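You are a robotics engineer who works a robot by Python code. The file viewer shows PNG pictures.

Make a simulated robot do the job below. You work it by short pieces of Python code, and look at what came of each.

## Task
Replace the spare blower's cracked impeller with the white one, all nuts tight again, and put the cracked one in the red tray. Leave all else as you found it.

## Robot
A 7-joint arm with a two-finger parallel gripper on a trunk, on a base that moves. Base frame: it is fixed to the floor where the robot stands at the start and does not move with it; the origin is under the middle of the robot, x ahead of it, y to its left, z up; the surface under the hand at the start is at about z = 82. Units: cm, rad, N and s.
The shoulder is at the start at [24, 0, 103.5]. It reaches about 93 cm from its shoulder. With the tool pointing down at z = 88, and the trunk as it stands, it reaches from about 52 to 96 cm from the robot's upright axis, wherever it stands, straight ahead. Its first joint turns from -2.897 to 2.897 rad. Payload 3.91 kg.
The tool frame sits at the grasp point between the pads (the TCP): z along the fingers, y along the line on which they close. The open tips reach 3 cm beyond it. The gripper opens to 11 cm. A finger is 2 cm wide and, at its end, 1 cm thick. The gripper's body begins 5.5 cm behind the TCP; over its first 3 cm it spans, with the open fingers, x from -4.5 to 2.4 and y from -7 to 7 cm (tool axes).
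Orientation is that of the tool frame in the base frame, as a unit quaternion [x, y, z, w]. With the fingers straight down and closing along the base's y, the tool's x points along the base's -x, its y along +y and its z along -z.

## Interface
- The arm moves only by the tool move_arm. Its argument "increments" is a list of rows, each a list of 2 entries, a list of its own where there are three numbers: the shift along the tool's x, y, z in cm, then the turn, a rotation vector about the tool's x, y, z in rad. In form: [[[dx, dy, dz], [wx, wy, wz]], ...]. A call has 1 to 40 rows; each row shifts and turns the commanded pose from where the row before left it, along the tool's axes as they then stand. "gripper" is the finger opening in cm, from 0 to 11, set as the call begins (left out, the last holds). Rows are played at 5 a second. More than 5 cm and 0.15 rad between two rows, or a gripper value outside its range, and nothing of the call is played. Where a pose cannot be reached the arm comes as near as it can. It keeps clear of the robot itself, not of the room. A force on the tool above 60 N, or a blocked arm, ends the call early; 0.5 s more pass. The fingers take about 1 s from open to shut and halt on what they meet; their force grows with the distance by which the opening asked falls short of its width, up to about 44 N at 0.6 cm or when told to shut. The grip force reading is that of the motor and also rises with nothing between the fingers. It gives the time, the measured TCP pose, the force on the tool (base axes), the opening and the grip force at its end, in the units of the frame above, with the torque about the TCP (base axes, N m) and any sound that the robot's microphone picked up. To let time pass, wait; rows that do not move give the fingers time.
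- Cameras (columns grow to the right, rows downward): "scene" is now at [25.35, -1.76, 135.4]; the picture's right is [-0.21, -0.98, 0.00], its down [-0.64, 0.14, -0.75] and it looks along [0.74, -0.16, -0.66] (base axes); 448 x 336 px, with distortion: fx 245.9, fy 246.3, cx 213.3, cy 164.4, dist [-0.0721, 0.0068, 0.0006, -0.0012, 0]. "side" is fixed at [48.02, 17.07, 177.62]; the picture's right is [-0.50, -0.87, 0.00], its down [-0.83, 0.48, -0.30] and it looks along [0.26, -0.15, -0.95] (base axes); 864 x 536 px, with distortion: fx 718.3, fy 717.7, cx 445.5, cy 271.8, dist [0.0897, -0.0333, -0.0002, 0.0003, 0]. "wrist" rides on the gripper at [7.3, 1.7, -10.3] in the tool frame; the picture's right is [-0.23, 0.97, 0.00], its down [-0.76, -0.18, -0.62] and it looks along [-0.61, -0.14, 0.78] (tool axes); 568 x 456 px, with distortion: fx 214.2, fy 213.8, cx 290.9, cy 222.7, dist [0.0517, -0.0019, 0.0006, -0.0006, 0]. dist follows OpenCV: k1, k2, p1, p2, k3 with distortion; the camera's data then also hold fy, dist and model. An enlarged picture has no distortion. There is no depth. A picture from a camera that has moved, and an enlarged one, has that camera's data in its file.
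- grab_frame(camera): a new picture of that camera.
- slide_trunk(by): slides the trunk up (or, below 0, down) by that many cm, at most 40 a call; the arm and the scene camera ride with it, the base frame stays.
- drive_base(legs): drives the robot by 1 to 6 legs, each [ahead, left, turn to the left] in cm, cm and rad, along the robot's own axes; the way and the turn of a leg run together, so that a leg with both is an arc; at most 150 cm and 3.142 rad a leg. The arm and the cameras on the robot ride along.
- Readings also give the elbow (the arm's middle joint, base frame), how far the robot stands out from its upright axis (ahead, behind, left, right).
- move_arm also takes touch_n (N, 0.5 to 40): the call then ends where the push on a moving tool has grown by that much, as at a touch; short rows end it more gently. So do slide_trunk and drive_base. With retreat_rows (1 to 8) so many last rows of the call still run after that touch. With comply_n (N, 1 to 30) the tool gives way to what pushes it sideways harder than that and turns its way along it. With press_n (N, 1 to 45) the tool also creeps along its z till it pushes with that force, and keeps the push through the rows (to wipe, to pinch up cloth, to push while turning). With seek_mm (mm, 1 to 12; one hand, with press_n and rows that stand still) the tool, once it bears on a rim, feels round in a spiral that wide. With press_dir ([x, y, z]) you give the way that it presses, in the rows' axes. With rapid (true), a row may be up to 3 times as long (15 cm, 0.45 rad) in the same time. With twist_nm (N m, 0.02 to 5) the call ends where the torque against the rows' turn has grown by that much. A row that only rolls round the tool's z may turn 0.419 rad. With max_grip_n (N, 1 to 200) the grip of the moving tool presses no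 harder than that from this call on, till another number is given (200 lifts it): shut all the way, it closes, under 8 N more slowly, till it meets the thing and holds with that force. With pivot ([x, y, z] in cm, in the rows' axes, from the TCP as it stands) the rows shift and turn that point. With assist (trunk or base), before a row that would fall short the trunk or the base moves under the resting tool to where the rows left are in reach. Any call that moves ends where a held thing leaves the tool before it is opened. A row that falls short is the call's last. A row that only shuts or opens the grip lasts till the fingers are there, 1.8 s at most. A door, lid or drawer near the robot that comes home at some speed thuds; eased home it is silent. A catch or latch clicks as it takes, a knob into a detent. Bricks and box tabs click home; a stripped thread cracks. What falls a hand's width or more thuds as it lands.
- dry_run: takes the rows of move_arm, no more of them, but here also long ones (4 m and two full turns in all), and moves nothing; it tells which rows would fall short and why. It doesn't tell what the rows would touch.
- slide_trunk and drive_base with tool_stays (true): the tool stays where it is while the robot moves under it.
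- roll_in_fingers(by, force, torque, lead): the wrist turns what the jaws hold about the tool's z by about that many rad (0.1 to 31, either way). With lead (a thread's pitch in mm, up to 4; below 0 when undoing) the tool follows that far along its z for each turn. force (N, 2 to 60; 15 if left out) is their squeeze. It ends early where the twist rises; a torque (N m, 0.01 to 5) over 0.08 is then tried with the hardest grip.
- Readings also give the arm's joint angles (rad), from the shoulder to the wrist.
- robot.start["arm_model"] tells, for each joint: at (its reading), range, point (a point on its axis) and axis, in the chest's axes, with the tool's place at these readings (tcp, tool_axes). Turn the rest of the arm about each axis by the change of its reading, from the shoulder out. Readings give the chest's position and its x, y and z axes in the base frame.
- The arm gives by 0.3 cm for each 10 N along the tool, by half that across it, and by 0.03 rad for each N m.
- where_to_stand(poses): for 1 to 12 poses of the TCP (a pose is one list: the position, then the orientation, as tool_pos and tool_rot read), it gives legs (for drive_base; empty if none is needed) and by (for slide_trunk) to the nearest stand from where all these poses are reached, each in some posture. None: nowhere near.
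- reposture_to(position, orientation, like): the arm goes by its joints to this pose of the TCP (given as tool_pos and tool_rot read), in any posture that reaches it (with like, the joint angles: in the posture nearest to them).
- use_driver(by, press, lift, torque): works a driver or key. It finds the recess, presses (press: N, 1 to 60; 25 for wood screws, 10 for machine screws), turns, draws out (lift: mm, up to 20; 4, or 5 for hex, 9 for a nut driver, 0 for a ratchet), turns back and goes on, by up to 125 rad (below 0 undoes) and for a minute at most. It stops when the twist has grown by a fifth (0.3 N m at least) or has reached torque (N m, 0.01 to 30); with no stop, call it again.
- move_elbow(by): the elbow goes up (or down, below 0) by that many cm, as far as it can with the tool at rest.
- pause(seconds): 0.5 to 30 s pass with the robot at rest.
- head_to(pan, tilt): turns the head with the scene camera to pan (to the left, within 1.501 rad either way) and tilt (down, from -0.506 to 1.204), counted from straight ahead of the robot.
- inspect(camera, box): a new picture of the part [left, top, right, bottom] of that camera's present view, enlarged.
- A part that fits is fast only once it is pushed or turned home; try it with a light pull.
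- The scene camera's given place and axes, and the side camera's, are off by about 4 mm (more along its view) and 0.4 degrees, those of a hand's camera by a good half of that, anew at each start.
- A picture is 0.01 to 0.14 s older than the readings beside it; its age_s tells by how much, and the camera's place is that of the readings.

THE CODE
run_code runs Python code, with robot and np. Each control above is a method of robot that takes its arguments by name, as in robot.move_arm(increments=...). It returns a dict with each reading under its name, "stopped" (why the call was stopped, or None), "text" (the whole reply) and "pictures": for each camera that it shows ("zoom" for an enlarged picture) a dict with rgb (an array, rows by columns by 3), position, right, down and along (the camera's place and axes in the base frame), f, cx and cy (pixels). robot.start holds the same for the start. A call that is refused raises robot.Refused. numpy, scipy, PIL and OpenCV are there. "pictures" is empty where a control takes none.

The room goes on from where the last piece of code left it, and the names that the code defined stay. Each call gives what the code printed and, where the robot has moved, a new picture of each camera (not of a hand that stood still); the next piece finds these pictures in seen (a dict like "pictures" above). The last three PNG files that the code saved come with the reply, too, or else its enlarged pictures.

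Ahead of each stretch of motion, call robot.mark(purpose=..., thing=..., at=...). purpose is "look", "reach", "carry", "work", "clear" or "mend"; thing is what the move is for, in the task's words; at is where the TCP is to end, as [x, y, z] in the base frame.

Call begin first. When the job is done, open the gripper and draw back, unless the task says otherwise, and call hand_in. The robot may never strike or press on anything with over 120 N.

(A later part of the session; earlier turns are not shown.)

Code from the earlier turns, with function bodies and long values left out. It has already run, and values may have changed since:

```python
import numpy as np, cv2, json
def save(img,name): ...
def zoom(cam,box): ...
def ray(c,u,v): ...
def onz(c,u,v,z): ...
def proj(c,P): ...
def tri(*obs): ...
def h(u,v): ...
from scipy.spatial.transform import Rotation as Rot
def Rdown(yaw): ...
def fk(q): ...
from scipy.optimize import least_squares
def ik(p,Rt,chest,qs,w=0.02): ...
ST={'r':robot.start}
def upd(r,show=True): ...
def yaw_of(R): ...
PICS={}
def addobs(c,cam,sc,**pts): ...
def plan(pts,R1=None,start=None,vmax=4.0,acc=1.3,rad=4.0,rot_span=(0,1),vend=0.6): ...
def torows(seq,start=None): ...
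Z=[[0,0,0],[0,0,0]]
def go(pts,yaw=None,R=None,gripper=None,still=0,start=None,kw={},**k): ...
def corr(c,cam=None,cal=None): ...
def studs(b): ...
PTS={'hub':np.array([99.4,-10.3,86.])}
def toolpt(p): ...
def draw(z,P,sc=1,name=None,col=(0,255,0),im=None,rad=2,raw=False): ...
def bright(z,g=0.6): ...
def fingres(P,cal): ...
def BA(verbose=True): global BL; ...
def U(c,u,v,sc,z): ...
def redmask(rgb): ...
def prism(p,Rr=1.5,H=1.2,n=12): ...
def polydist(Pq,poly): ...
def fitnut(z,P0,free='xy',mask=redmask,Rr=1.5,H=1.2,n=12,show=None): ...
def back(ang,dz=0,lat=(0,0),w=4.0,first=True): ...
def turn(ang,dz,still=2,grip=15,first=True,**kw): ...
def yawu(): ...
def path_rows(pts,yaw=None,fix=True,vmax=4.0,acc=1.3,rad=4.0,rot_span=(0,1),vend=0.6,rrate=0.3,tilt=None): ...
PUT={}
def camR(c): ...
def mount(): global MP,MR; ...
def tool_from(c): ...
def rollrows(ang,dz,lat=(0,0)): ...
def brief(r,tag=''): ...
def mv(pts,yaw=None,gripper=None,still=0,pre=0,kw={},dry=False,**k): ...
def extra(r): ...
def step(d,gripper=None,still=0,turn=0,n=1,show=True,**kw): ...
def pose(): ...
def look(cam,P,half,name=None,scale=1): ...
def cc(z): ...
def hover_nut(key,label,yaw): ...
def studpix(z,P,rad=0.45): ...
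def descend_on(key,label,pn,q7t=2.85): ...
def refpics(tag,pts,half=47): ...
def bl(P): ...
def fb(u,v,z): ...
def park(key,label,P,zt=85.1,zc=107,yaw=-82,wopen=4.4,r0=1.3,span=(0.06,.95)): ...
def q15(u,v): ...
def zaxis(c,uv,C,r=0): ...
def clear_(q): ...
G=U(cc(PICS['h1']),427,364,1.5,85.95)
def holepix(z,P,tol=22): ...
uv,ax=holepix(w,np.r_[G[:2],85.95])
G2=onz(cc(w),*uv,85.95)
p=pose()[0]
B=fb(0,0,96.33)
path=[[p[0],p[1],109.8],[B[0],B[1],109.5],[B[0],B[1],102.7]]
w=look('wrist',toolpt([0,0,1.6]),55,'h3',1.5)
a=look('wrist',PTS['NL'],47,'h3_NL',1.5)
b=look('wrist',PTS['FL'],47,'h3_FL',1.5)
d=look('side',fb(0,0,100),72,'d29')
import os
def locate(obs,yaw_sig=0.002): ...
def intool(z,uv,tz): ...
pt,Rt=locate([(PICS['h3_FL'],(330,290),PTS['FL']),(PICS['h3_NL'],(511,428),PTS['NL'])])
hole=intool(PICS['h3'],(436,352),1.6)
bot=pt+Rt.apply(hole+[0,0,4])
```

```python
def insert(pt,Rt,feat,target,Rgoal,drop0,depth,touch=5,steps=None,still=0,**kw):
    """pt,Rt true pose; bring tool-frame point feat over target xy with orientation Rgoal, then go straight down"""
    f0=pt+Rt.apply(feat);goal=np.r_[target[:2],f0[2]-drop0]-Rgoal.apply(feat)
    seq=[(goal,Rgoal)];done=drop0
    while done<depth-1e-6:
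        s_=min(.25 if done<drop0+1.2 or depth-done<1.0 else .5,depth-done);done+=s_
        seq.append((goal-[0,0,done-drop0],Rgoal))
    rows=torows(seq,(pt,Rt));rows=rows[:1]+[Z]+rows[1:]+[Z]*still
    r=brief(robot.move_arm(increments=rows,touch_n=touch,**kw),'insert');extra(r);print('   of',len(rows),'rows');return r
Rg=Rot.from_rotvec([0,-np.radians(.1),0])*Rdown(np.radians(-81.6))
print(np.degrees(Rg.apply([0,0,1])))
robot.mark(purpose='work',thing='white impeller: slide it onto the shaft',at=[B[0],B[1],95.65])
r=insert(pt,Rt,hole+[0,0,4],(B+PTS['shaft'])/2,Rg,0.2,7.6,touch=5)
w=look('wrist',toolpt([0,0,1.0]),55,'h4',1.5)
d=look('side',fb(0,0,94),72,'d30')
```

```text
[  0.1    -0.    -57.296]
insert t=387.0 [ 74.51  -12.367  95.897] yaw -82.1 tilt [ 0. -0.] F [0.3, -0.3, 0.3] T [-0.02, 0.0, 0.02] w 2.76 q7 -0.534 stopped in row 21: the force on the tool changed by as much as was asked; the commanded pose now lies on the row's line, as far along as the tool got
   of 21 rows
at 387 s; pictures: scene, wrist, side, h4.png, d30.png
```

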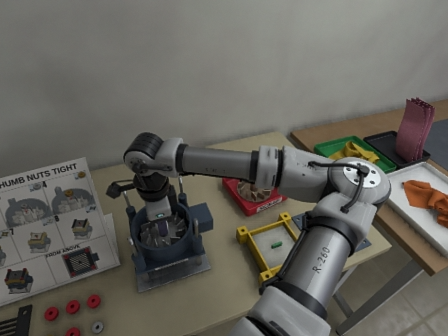

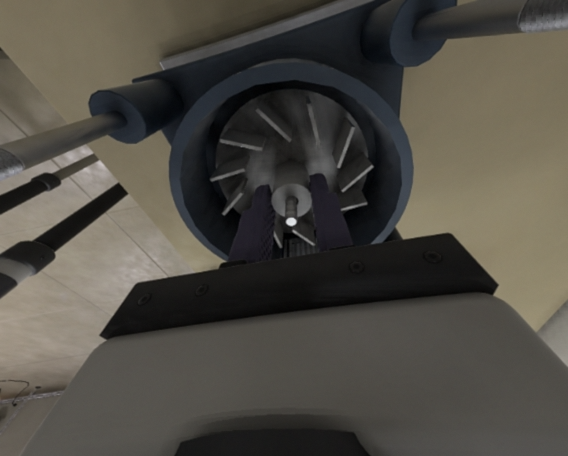

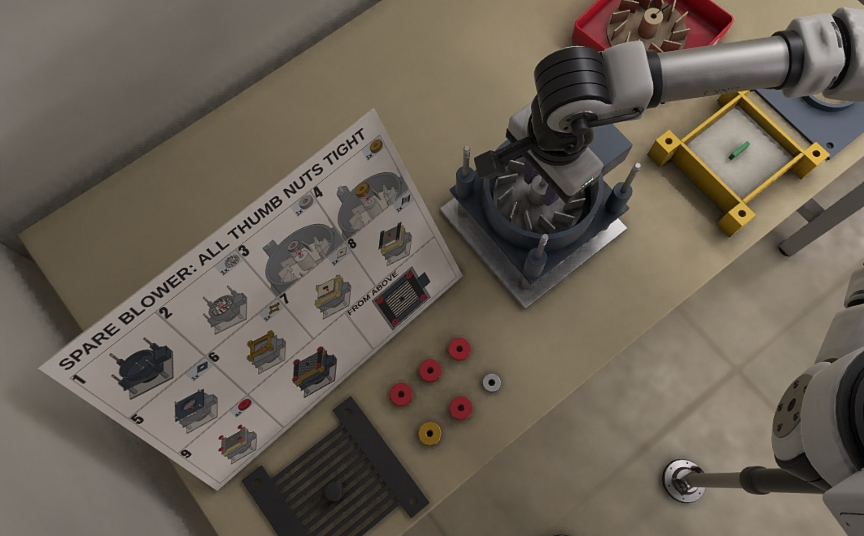

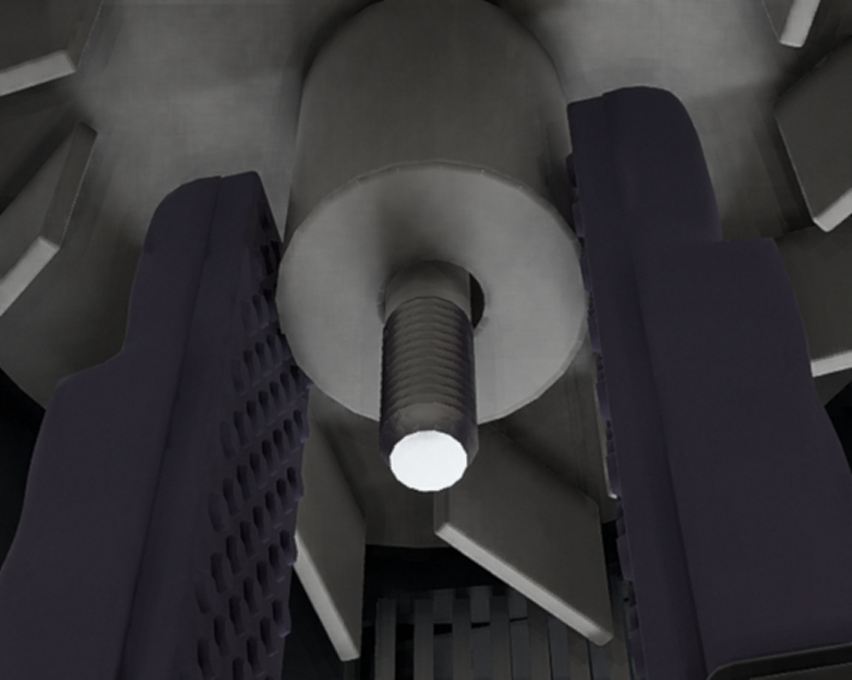

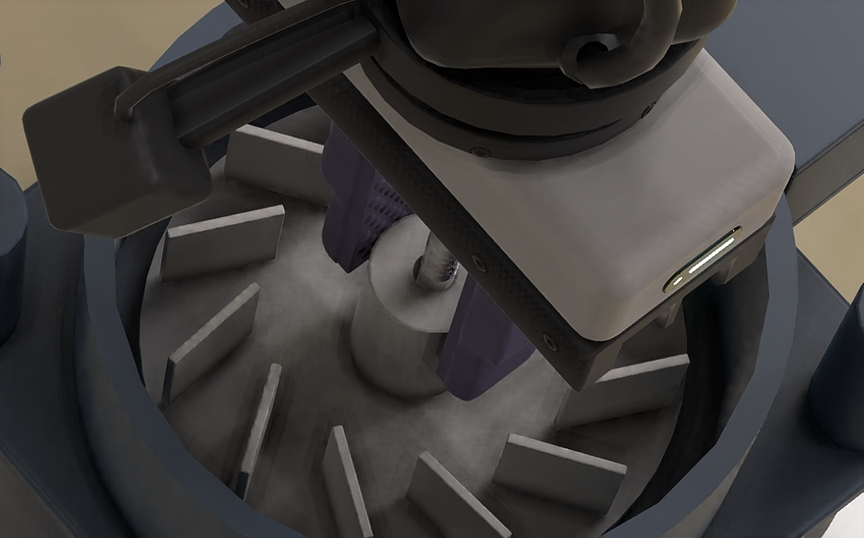

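```python
robot.mark(purpose='clear',thing='white impeller',at=[B[0],B[1],107])
step([0,0,0],gripper=3.8)
P=PUT['washer'][0];p=pose()[0]
robot.mark(purpose='reach',thing='washer',at=list(P))
mv([[p[0],p[1],108],[P[0],P[1],107.5],[P[0],P[1],87.3]],yaw=-81.7,rad=[3,8])
w=look('wrist',[P[0],P[1],82.75],50,'wb1',1.5)
draw(bright(w),[[P[0],P[1],82.75]],1.5,'wb1')
```

```text
step t=387.7 [ 74.513 -12.367  95.896] yaw -82.1 tilt [ 0. -0.] F [0.11, -0.24, 0.18] T [-0.02, -0.03, 0.0] w 3.82 q7 -0.534 
mv t=391.3 [57.417  4.785 87.144] yaw -81.6 tilt [ 0.3 -0.1] F [-0.1, -0.6, -0.1] T [0.02, -0.02, 0.01] w 3.82 q7 0.3 
   rows 16 err [-0.045 -0.016 -0.156] joints [0.433, 1.733, -1.834, 2.456, -1.677, 1.283, 0.3] elbow [69.03, -27.92, 118.46]
at 391 s; pictures: scene, wrist, side, wb1.png
```

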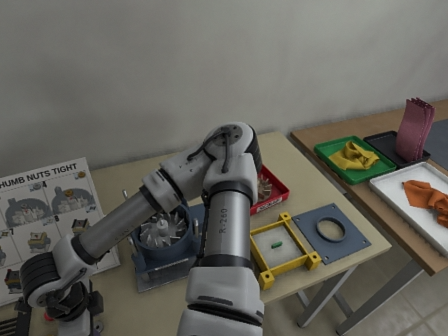

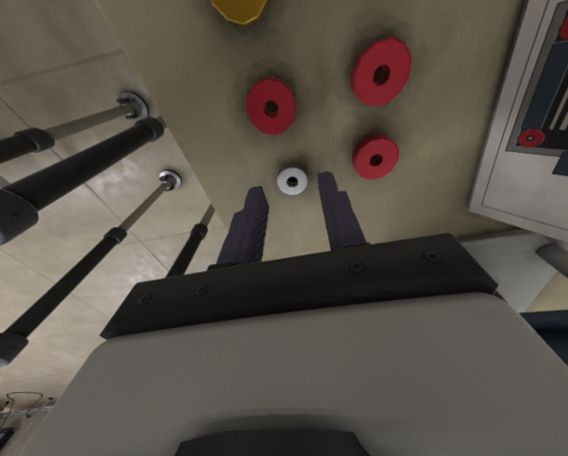

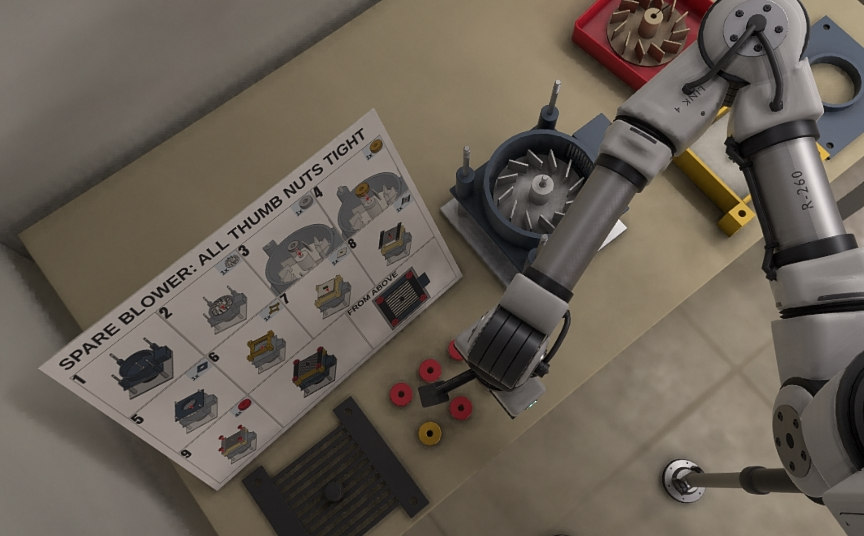

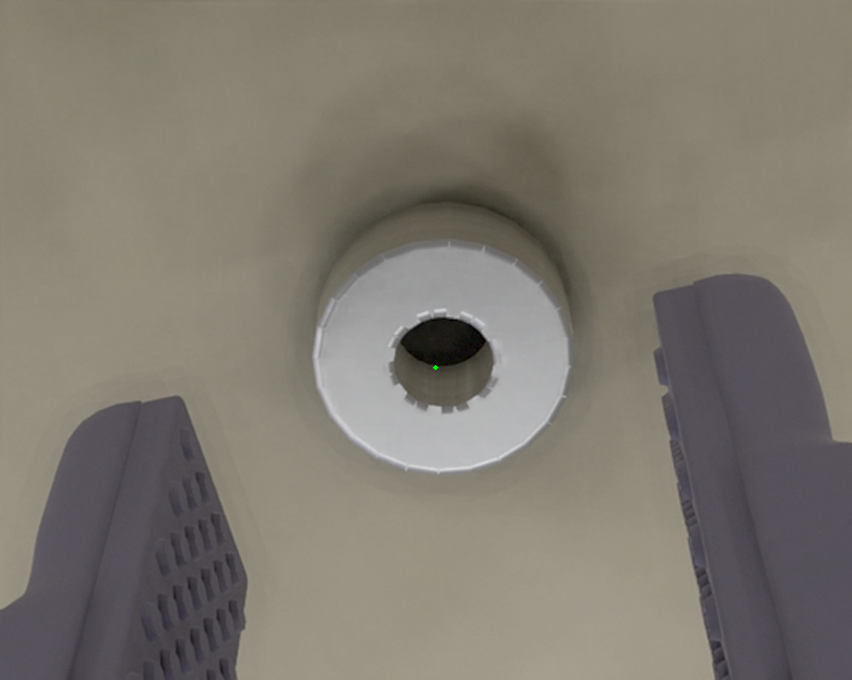

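```python
G=U(cc(PICS['wb1']),443,361,1.5,82.75);print(G)
mv([[G[0],G[1],86.3],[G[0],G[1],85.2]],vmax=1.0,rad=.4,gripper=3.4)
r=step([0,0,0],gripper=0,max_grip_n=15)
zgrip=pose()[0][2]
robot.mark(purpose='carry',thing='washer',at=[B[0],B[1],97.4])
p=pose()[0]
mv([[p[0],p[1],108],[B[0],B[1],108],[B[0],B[1],100.3]],yaw=-81.7,rad=[7,3.5])
def studshots(tag,keys=('NL','FL')):
    out=[]
    for k in keys:
        z=look('wrist',PTS[k],47,tag+'_'+k,1.5);uv,dia=studpix(z,PTS[k]);print('   ',k,(uv+.5)*1.5-.5,round(dia,2))
        im=draw(bright(z),[PTS[k]],1.5);cv2.circle(im,tuple(int(x) for x in (uv+.5)*1.5-.5),3,(255,0,0),-1);out.append(im)
        ST['uv_'+k]=(uv+.5)*1.5-.5
    save(np.hstack(out),tag+'_studs.png')
w=look('wrist',toolpt([0,0,2.4]),50,'wb2',1.5)
studshots('wb2')
draw(bright(w),[toolpt([0,0,zgrip-82.75])],1.5,'wb2')
d=look('side',fb(0,0,97),72,'d31')
```

```text
[57.531  4.843 82.75 ]
mv t=392.5 [57.51   4.82  85.164] yaw -81.7 tilt [-0.3 -0. ] F [0.2, 0.2, -1.1] T [0.02, 0.01, -0.01] w 3.41 q7 0.298 
   rows 3 err [-0.021 -0.023 -0.036] joints [0.422, 1.703, -1.89, 2.436, -1.728, 1.262, 0.298] elbow [69.3, -27.53, 117.01]
step t=393.9 [57.556  4.815 85.173] yaw -81.7 tilt [-0.3 -0. ] F [0.0, 0.17, -0.06] T [-0.02, 0.02, -0.01] w 2.32 q7 0.297 
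mv t=397.5 [ 74.54  -12.243 100.378] yaw -81.7 tilt [ 0.2 -0.1] F [-0.2, 0.0, -0.4] T [0.03, -0.04, 0.02] w 2.32 q7 -0.548 
   rows 16 err [-0.017  0.096  0.078] joints [1.005, 1.716, -1.438, 2.162, -1.382, 1.599, -0.548] elbow [56.89, -43.96, 119.16]
    NL [581.533 393.077] 1.13
    FL [284.948 151.675] 1.67
at 398 s; pictures: scene, wrist, side, wb2_studs.png, wb2.png, d31.png
```

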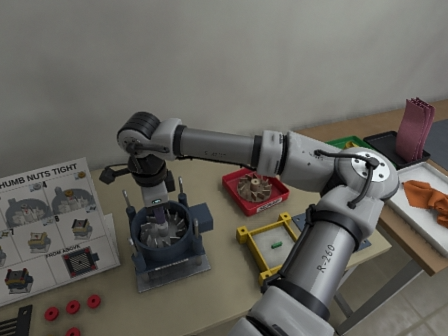

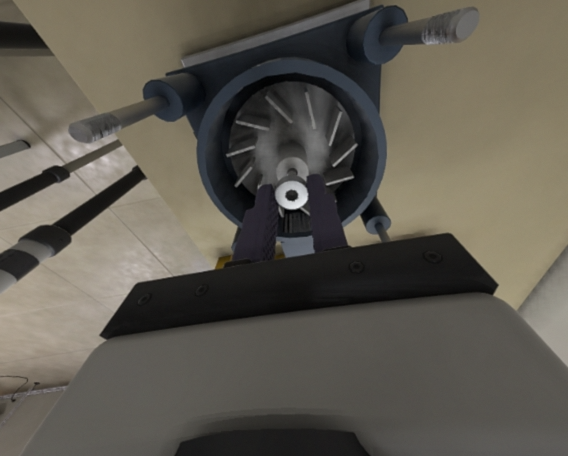

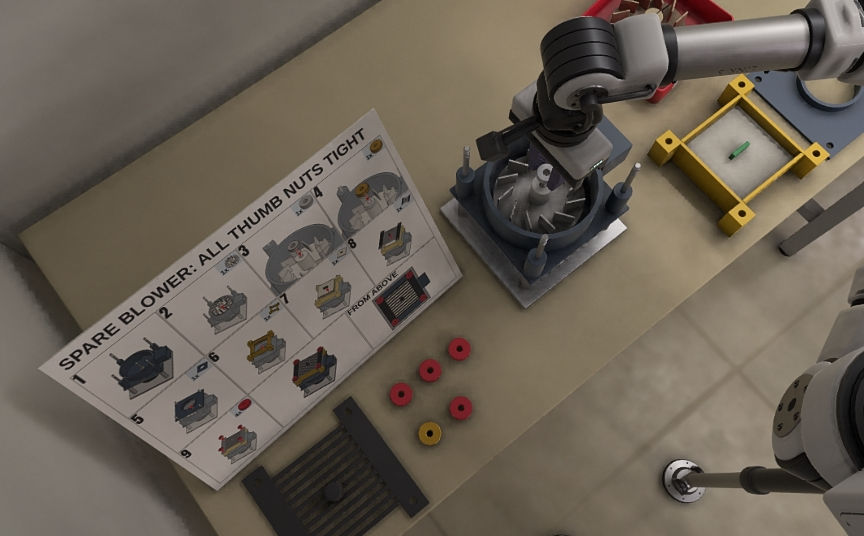

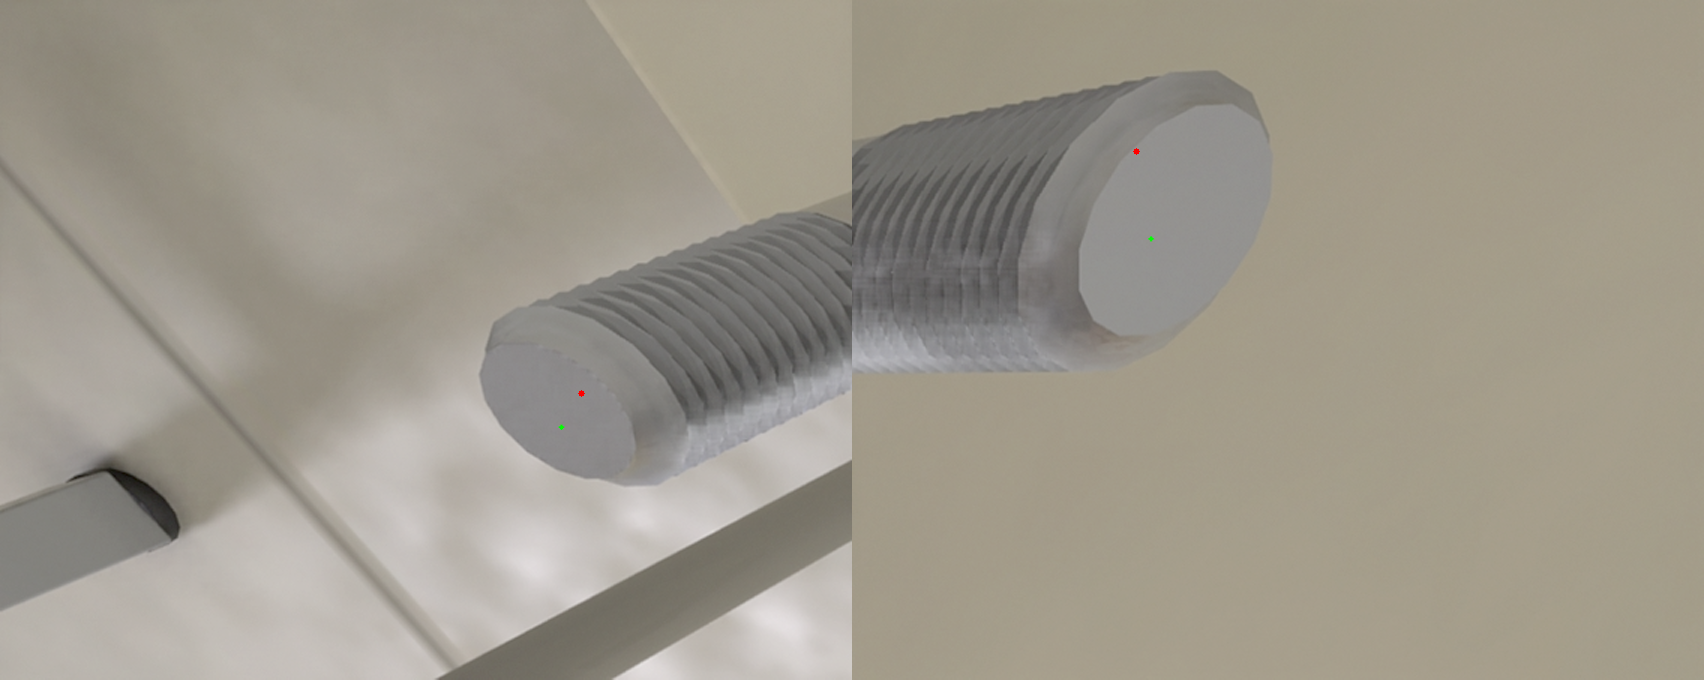

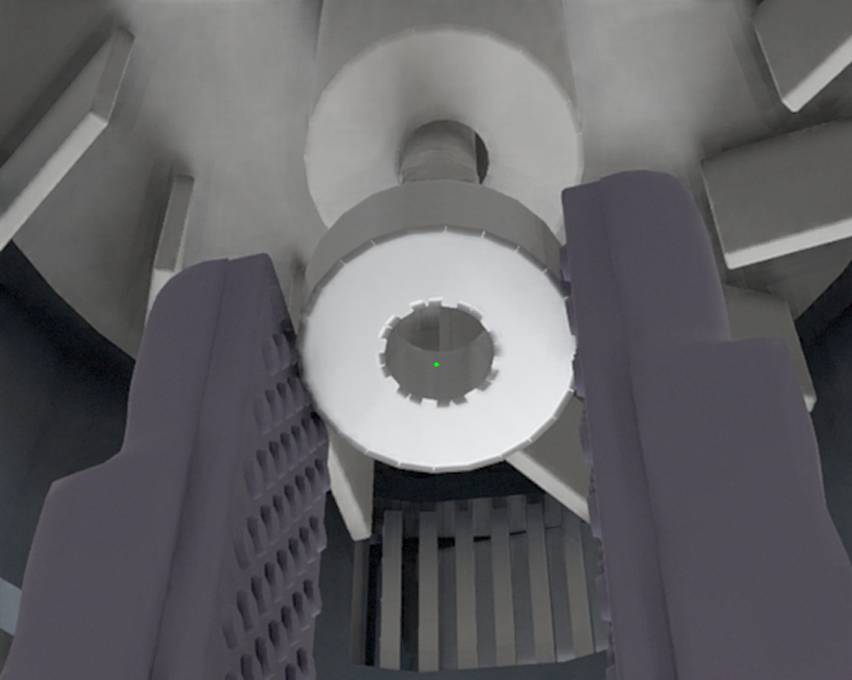

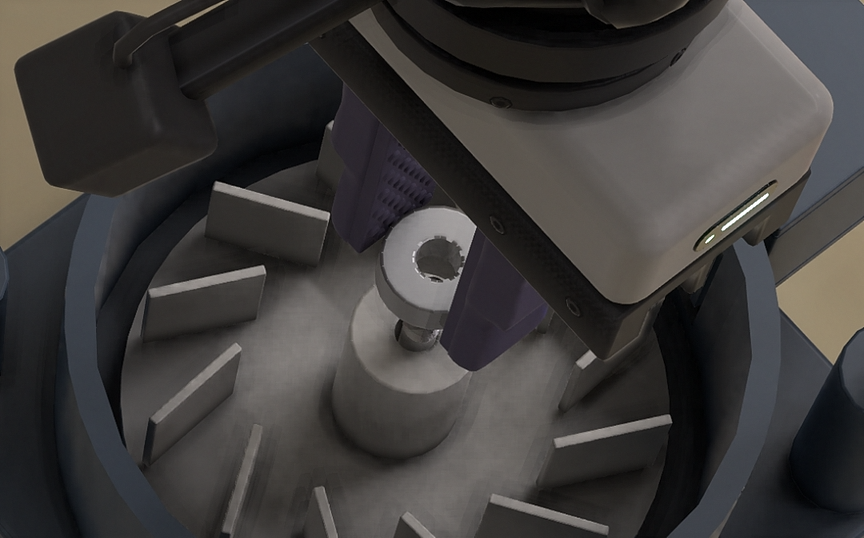

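```python
pt,Rt=locate([(PICS['wb2_NL'],(558,411),PTS['NL']),(PICS['wb2_FL'],(323,220),PTS['FL'])])
hole=intool(PICS['wb2'],(439,353),zgrip-82.75);top=pt+Rt.apply(hole);print('tool',pt,'hole',hole,'top',top,'by side',onz(corr(PICS['d31']),438,257,top[2]))
SH=(B+PTS['shaft'])/2;print(SH)
robot.mark(purpose='work',thing='washer: slide it onto the shaft',at=[B[0],B[1],97.35])
r=insert(pt,Rt,hole+[0,0,.8],SH,Rdown(np.radians(-81.7)),0.2,top[2]-94.92+.3,touch=3)
w=look('wrist',toolpt([0,0,2.0]),50,'wb3',1.5)
```

```text
locate: shift [-0.039 -0.054 -0.019] rot [-0.001  0.008  0.085] res [ 0.002  0.006 -0.002 -0.005]
tool [ 74.492 -12.22  100.357] hole [0.019 0.046 2.423] top [ 74.544 -12.198  97.934] by side [ 74.605 -12.24   97.934]
[ 74.551 -12.32   96.349]
insert t=400.1 [ 74.601 -12.42   98.15 ] yaw -81.5 tilt [0.1 0.1] F [0.1, -0.4, -0.5] T [0.03, 0.03, 0.03] w 2.32 q7 -0.552 stopped in row 11: the force on the tool changed by as much as was asked; the commanded pose now lies on the row's line, as far along as the tool got
   of 13 rows
at 400 s; pictures: scene, wrist, side, wb3.png
```

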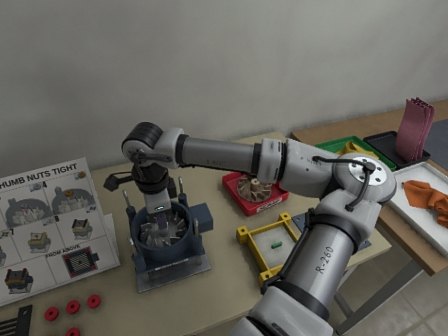

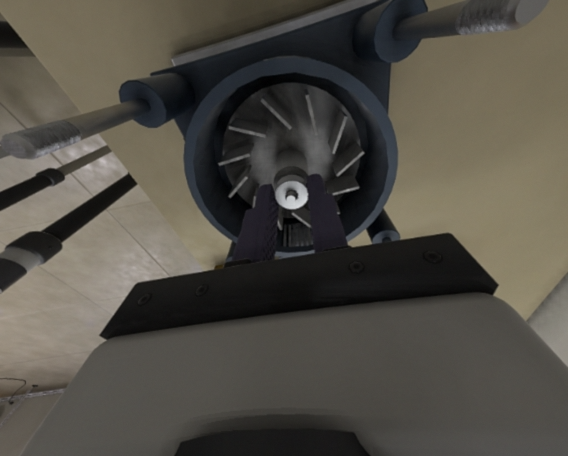

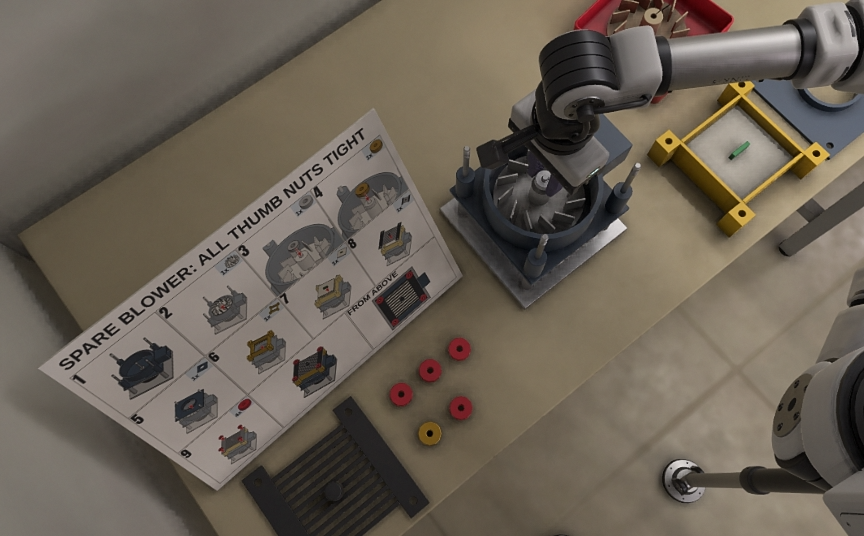

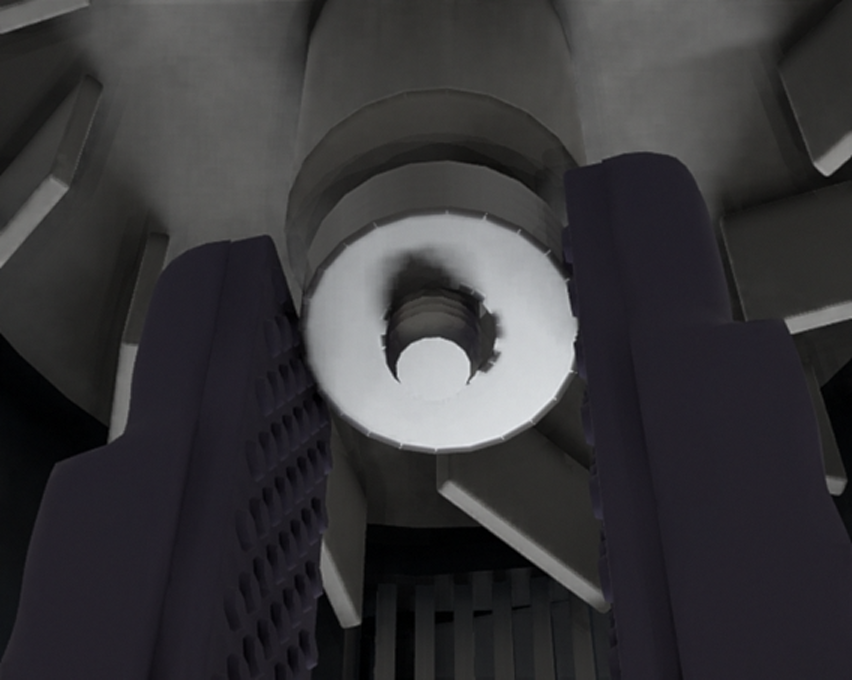

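```python
r=step([-0.06,0.02,-0.1])
r=step([0,0,-0.95],n=4,touch_n=5)
w=look('wrist',toolpt([0,0,2.0]),50,'wb4',1.5)
```

```text
step t=400.5 [ 74.559 -12.463  98.033] yaw -81.6 tilt [0.2 0.2] F [0.2, 2.3, 1.3] T [0.06, 0.05, 0.01] w 2.32 q7 -0.552 
step t=402.1 [ 74.573 -12.46   97.414] yaw -81.6 tilt [0.2 0.1] F [-0.4, 0.6, 0.7] T [0.02, -0.04, 0.01] w 2.32 q7 -0.548 stopped in row 4: the force on the tool changed by as much as was asked; the commanded pose now lies on the row's line, as far along as the tool got
at 402 s; pictures: scene, wrist, side, wb4.png
```

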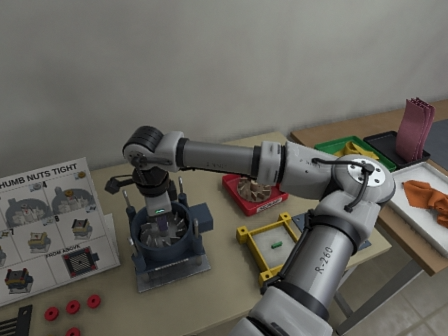

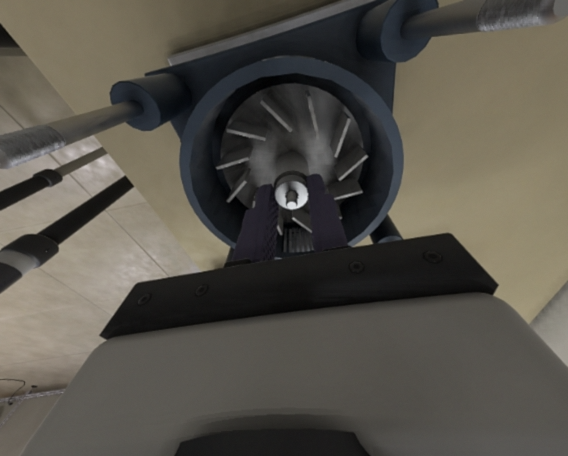

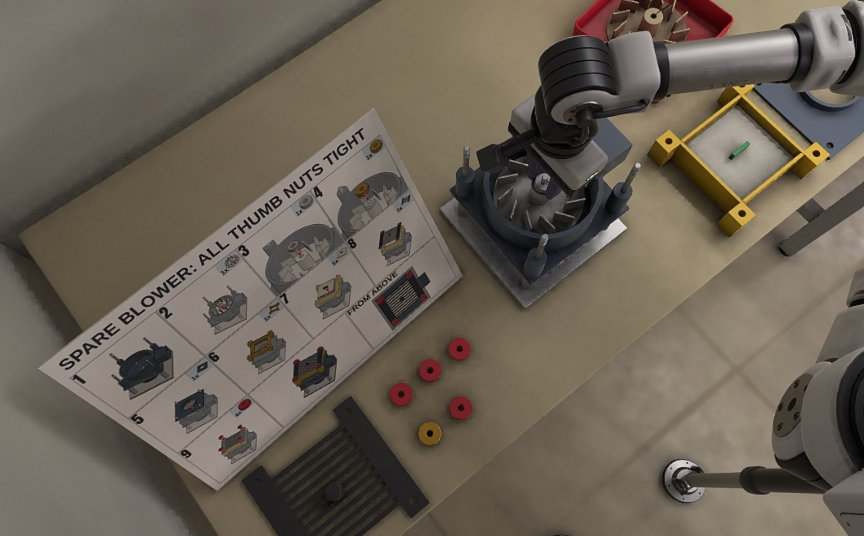

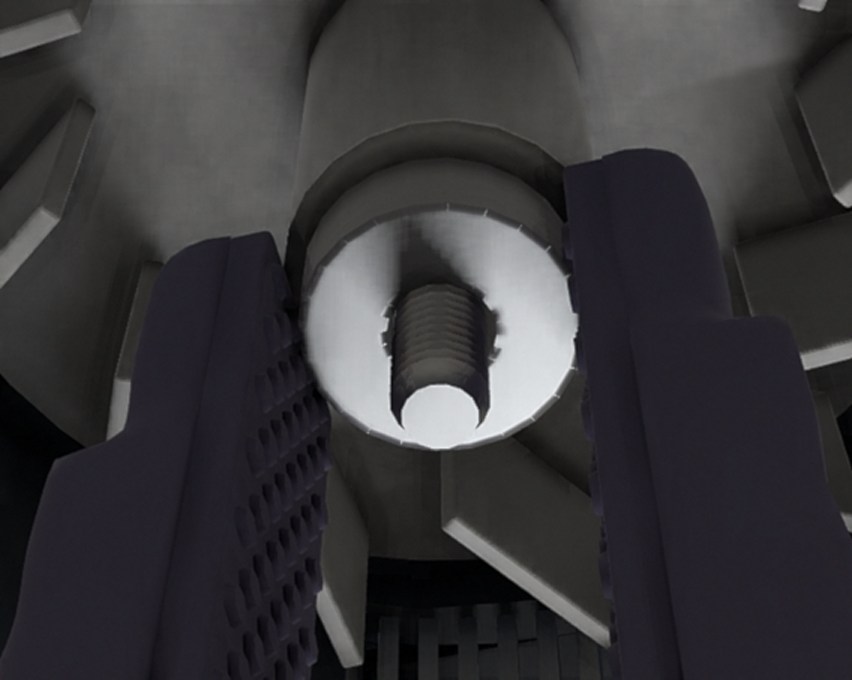

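```python
robot.mark(purpose='clear',thing='washer',at=[B[0],B[1],107])
step([0,0,0],gripper=4.2)
w=look('wrist',toolpt([0,0,2.0]),50,'wb5',1.5)
def fetch_hover(key,label,r0=3):
    P=PUT[key][0];p=pose()[0]
    robot.mark(purpose='reach',thing=label,at=list(P))
    mv([[p[0],p[1],108],[P[0],P[1],107.5],[P[0],P[1],87.6]],yaw=-82,rad=[r0,8],rot_span=(0.05,.97),gripper=4.3)
    w=look('wrist',[P[0],P[1],83.15],55,'fh_'+key,1.5)
    draw(bright(w),[[P[0],P[1],83.15]],1.5,'fh_'+key)
fetch_hover('brass','brass thumb nut')
```

```text
step t=402.6 [ 74.573 -12.465  97.409] yaw -81.6 tilt [0.2 0.1] F [-0.47, 0.08, 0.04] T [0.0, -0.01, -0.02] w 4.24 q7 -0.548 
mv t=406.7 [55.697 15.203 87.548] yaw -82.2 tilt [0. 0.] F [-0.2, -0.3, -0.1] T [0.01, -0.01, 0.03] w 4.24 q7 0.421 
   rows 18 err [-0.158  0.032 -0.052] joints [0.101, 1.709, -1.805, 2.241, -1.607, 1.302, 0.421] elbow [70.85, -16.23, 117.61]
at 407 s; pictures: scene, wrist, side, wb5.png, fh_brass.png
```

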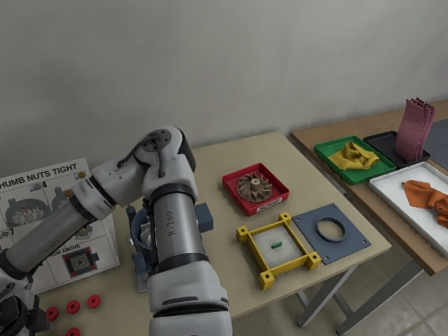

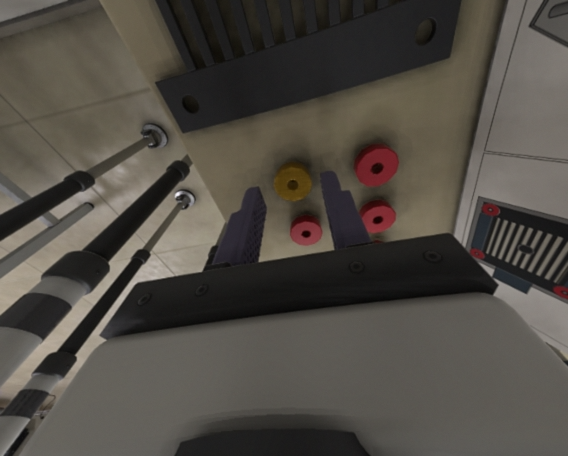

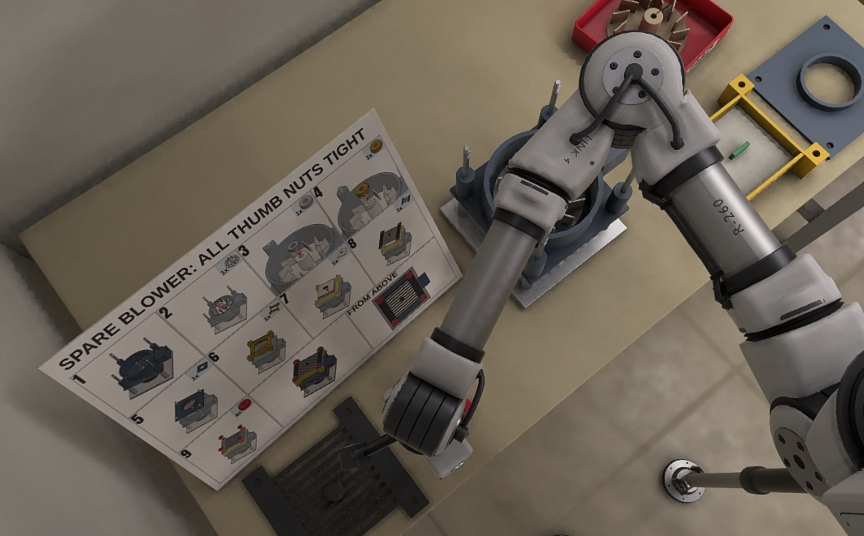

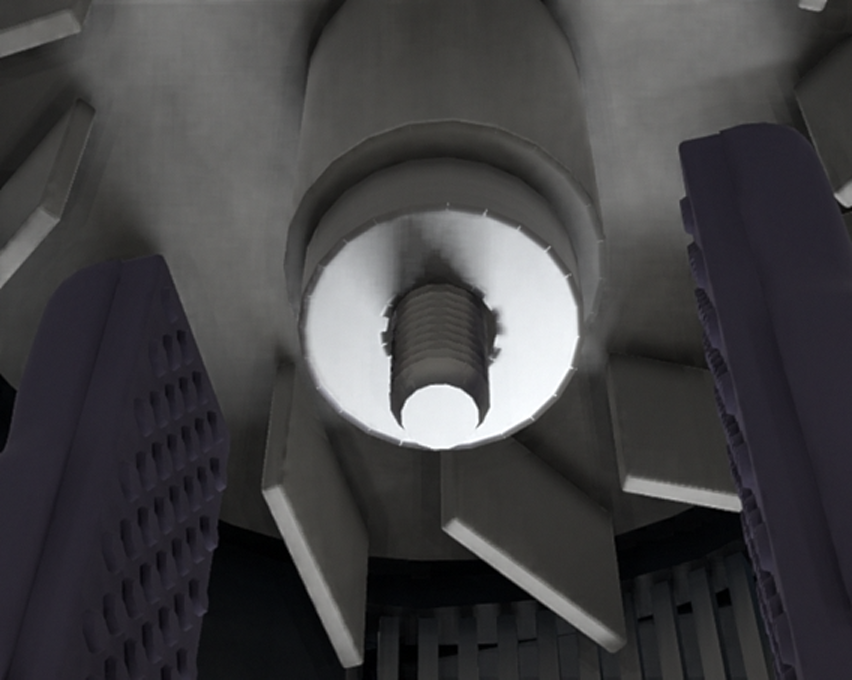

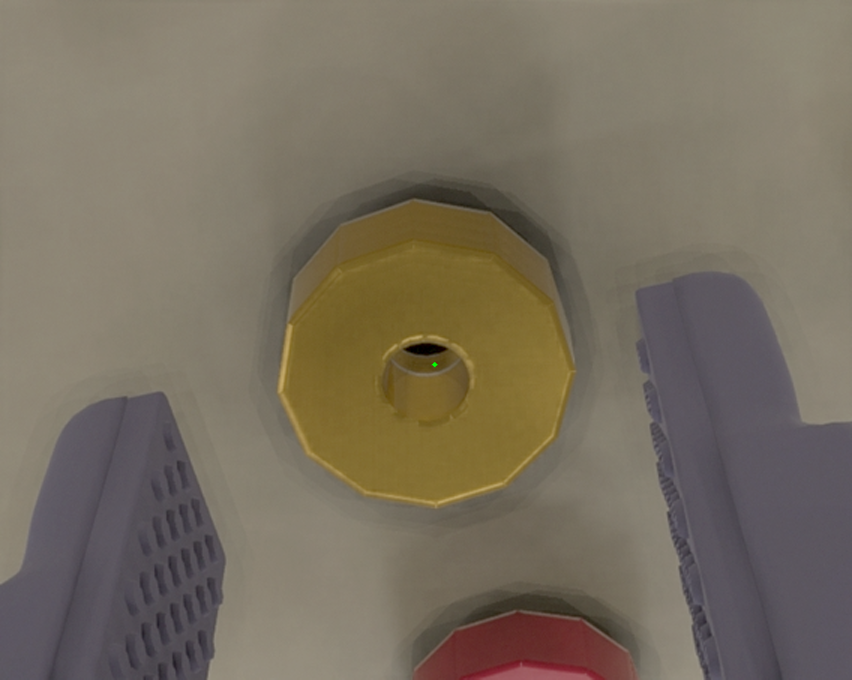

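```python
G=U(cc(PICS['fh_brass']),426,381,1.5,83.15);print(G)
mv([[G[0],G[1],86.6],[G[0],G[1],85.2]],vmax=1.0,rad=.4,gripper=4.0)
r=step([0,0,0],gripper=0,max_grip_n=15)
zgrip=pose()[0][2]
robot.mark(purpose='carry',thing='brass thumb nut',at=[B[0],B[1],98.6])
p=pose()[0]
mv([[p[0],p[1],108],[B[0],B[1],108],[B[0],B[1],100.4]],yaw=50,rad=[7,3.5],rot_span=(0.03,.97))
def studshots(tag,keys=('NL','FL')):
    out=[]
    for k in keys:
        z=look('wrist',PTS[k],47,tag+'_'+k,1.5);out.append(draw(bright(z),[PTS[k]],1.5));print('   ',k,'pred',(proj(corr(z),PTS[k])[0]+.5)*1.5-.5)
    save(np.hstack(out),tag+'_studs.png')
w=look('wrist',toolpt([0,0,2.4]),50,'bb2',1.5)
studshots('bb2',('NL','FR'))
draw(bright(w),[toolpt([0,0,zgrip-83.15])],1.5,'bb2')
d=look('scene',fb(0,0,97),37,'s32',2)
```

```text
[55.8   14.981 83.15 ]
mv t=407.8 [55.823 15.044 85.158] yaw -82.2 tilt [0.  0.1] F [0.4, 0.3, -0.1] T [-0.01, 0.02, 0.0] w 4.05 q7 0.426 
   rows 3 err [ 0.022  0.063 -0.042] joints [0.096, 1.679, -1.861, 2.232, -1.667, 1.276, 0.426] elbow [71.02, -16.1, 116.46]
step t=409.4 [55.832 15.044 85.153] yaw -82.2 tilt [0.  0.1] F [0.03, -0.02, -0.09] T [-0.01, -0.01, 0.04] w 2.75 q7 0.426 
mv t=413.9 [ 74.767 -12.376 100.465] yaw 50.0 tilt [-0.2 -0.2] F [-0.4, 0.5, -0.4] T [-0.02, -0.01, -0.03] w 2.75 q7 -2.84 
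   rows 20 err [ 0.21  -0.037  0.065] joints [0.988, 1.639, -1.398, 2.149, -1.419, 1.681, -2.84] elbow [57.47, -43.88, 116.41]
    NL pred [351.114 384.504]
    FR pred [485.982 345.429]
at 414 s; pictures: scene, wrist, side, bb2_studs.png, bb2.png, s32.png
```

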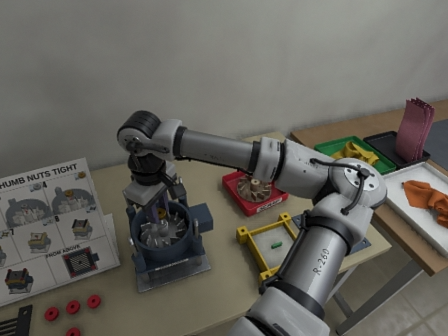

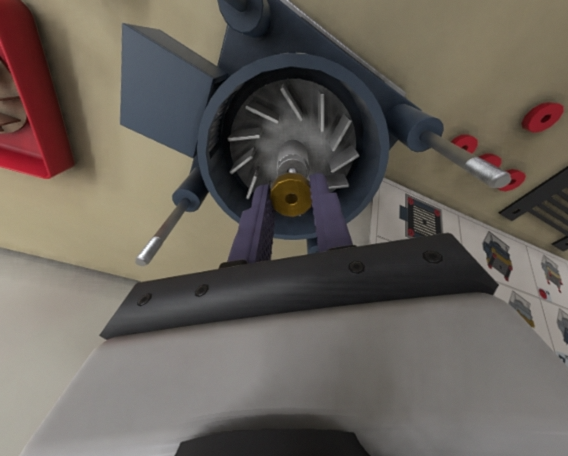

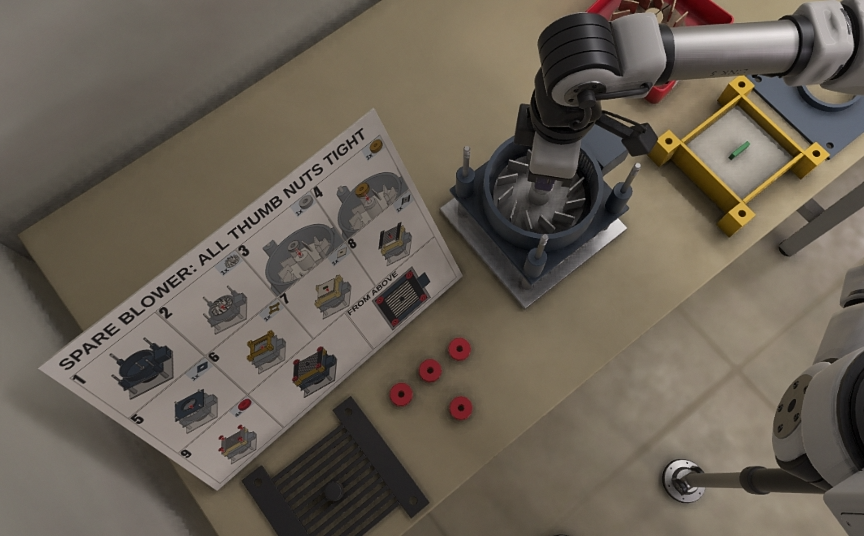

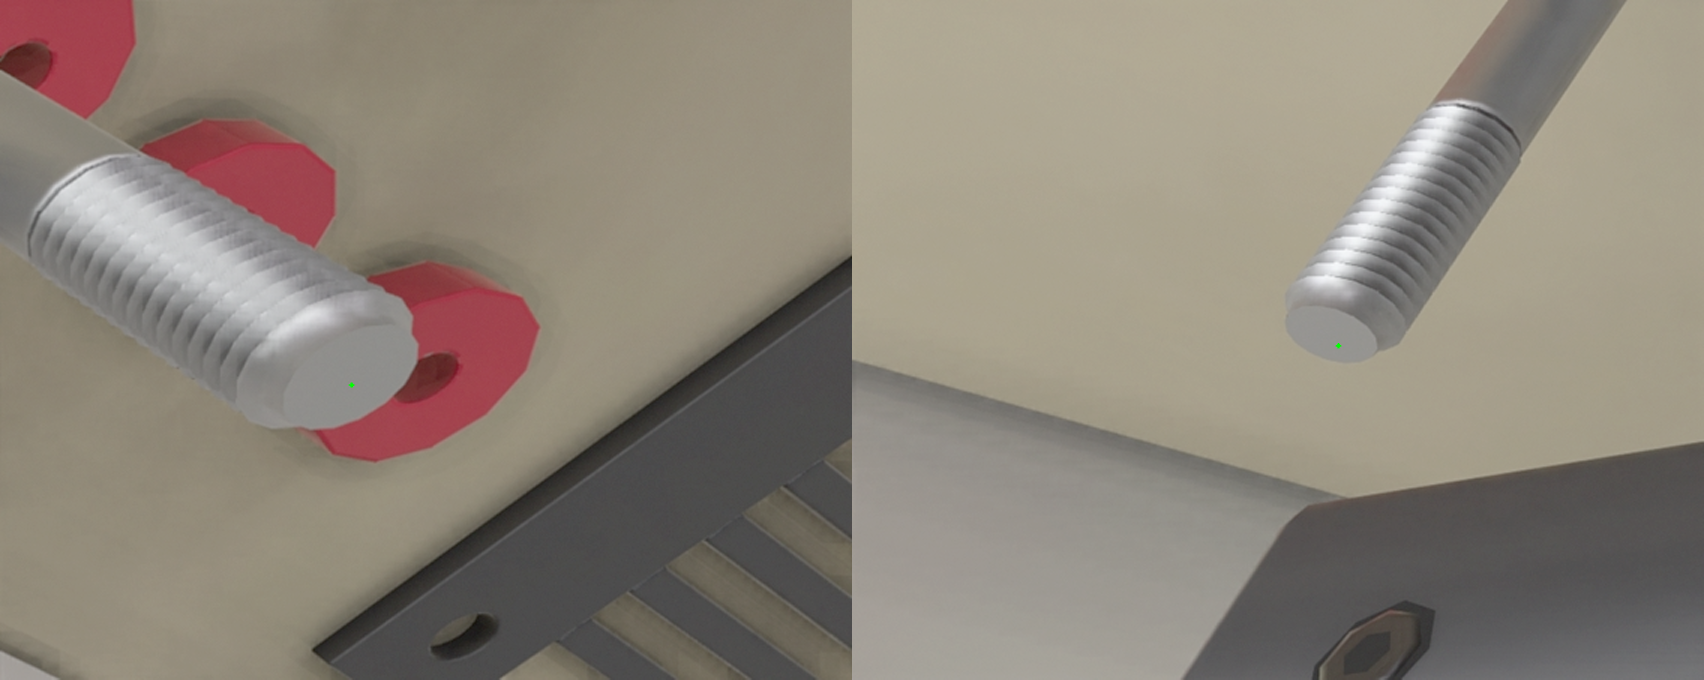

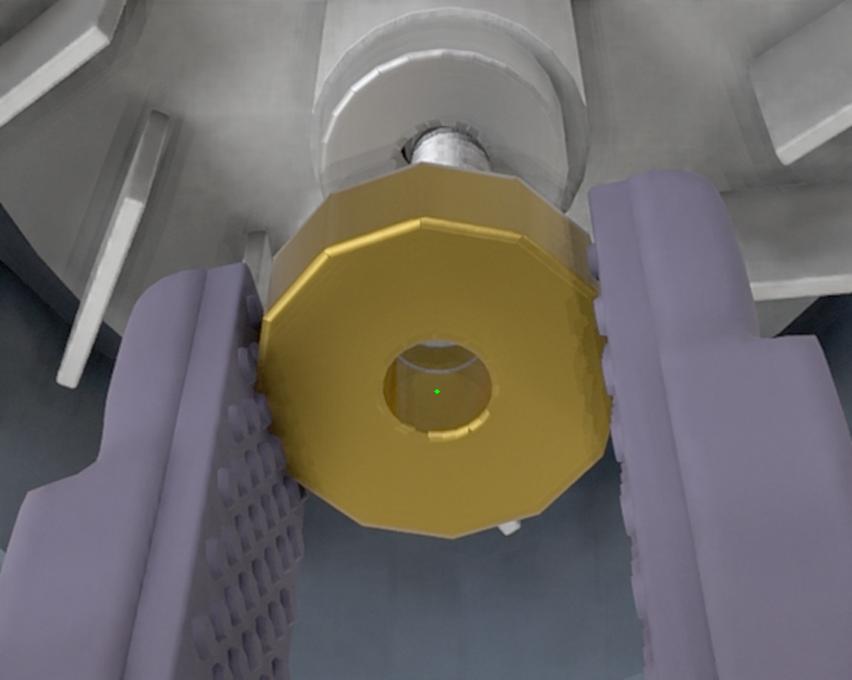

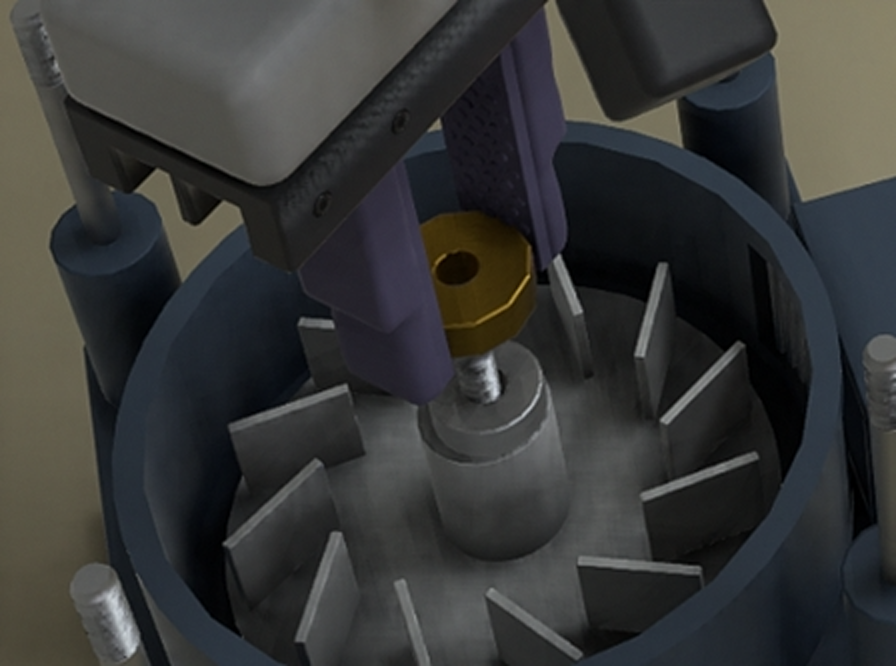

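```python
pt,Rt=locate([(PICS['bb2_NL'],(351,376),PTS['NL']),(PICS['bb2_FR'],(480,334),PTS['FR'])])
hole=intool(PICS['bb2'],(438,387),zgrip-83.15);top=pt+Rt.apply(hole);print('tool',pt,'hole',hole,'top',top,'by scene',U(corr(PICS['s32']),458,268,2,top[2]))
robot.mark(purpose='work',thing='brass thumb nut: screw it on',at=[B[0],B[1],98.1])
r=insert(pt,Rt,hole+[0,0,1.2],SH,Rdown(np.radians(50)),0.2,top[2]-96.56+.35,touch=5)
w=look('wrist',toolpt([0,0,2.0]),50,'bb3',1.5)
```

```text
locate: shift [0.035 0.054 0.023] rot [-0.037 -0.049  0.077] res [-0.001 -0.006  0.002  0.007]
tool [ 74.799 -12.328 100.442] hole [0.001 0.015 2.003] top [ 74.781 -12.329  98.439] by scene [ 74.878 -12.36   98.439]
insert t=416.6 [ 74.529 -12.364  98.491] yaw 50.0 tilt [0.1 0.3] F [0.8, 0.3, 0.3] T [0.01, -0.05, 0.01] w 2.75 q7 -2.838 stopped in row 11: the force on the tool changed by as much as was asked; the commanded pose now lies on the row's line, as far along as the tool got
   of 11 rows
at 417 s; pictures: scene, wrist, side, bb3.png
```

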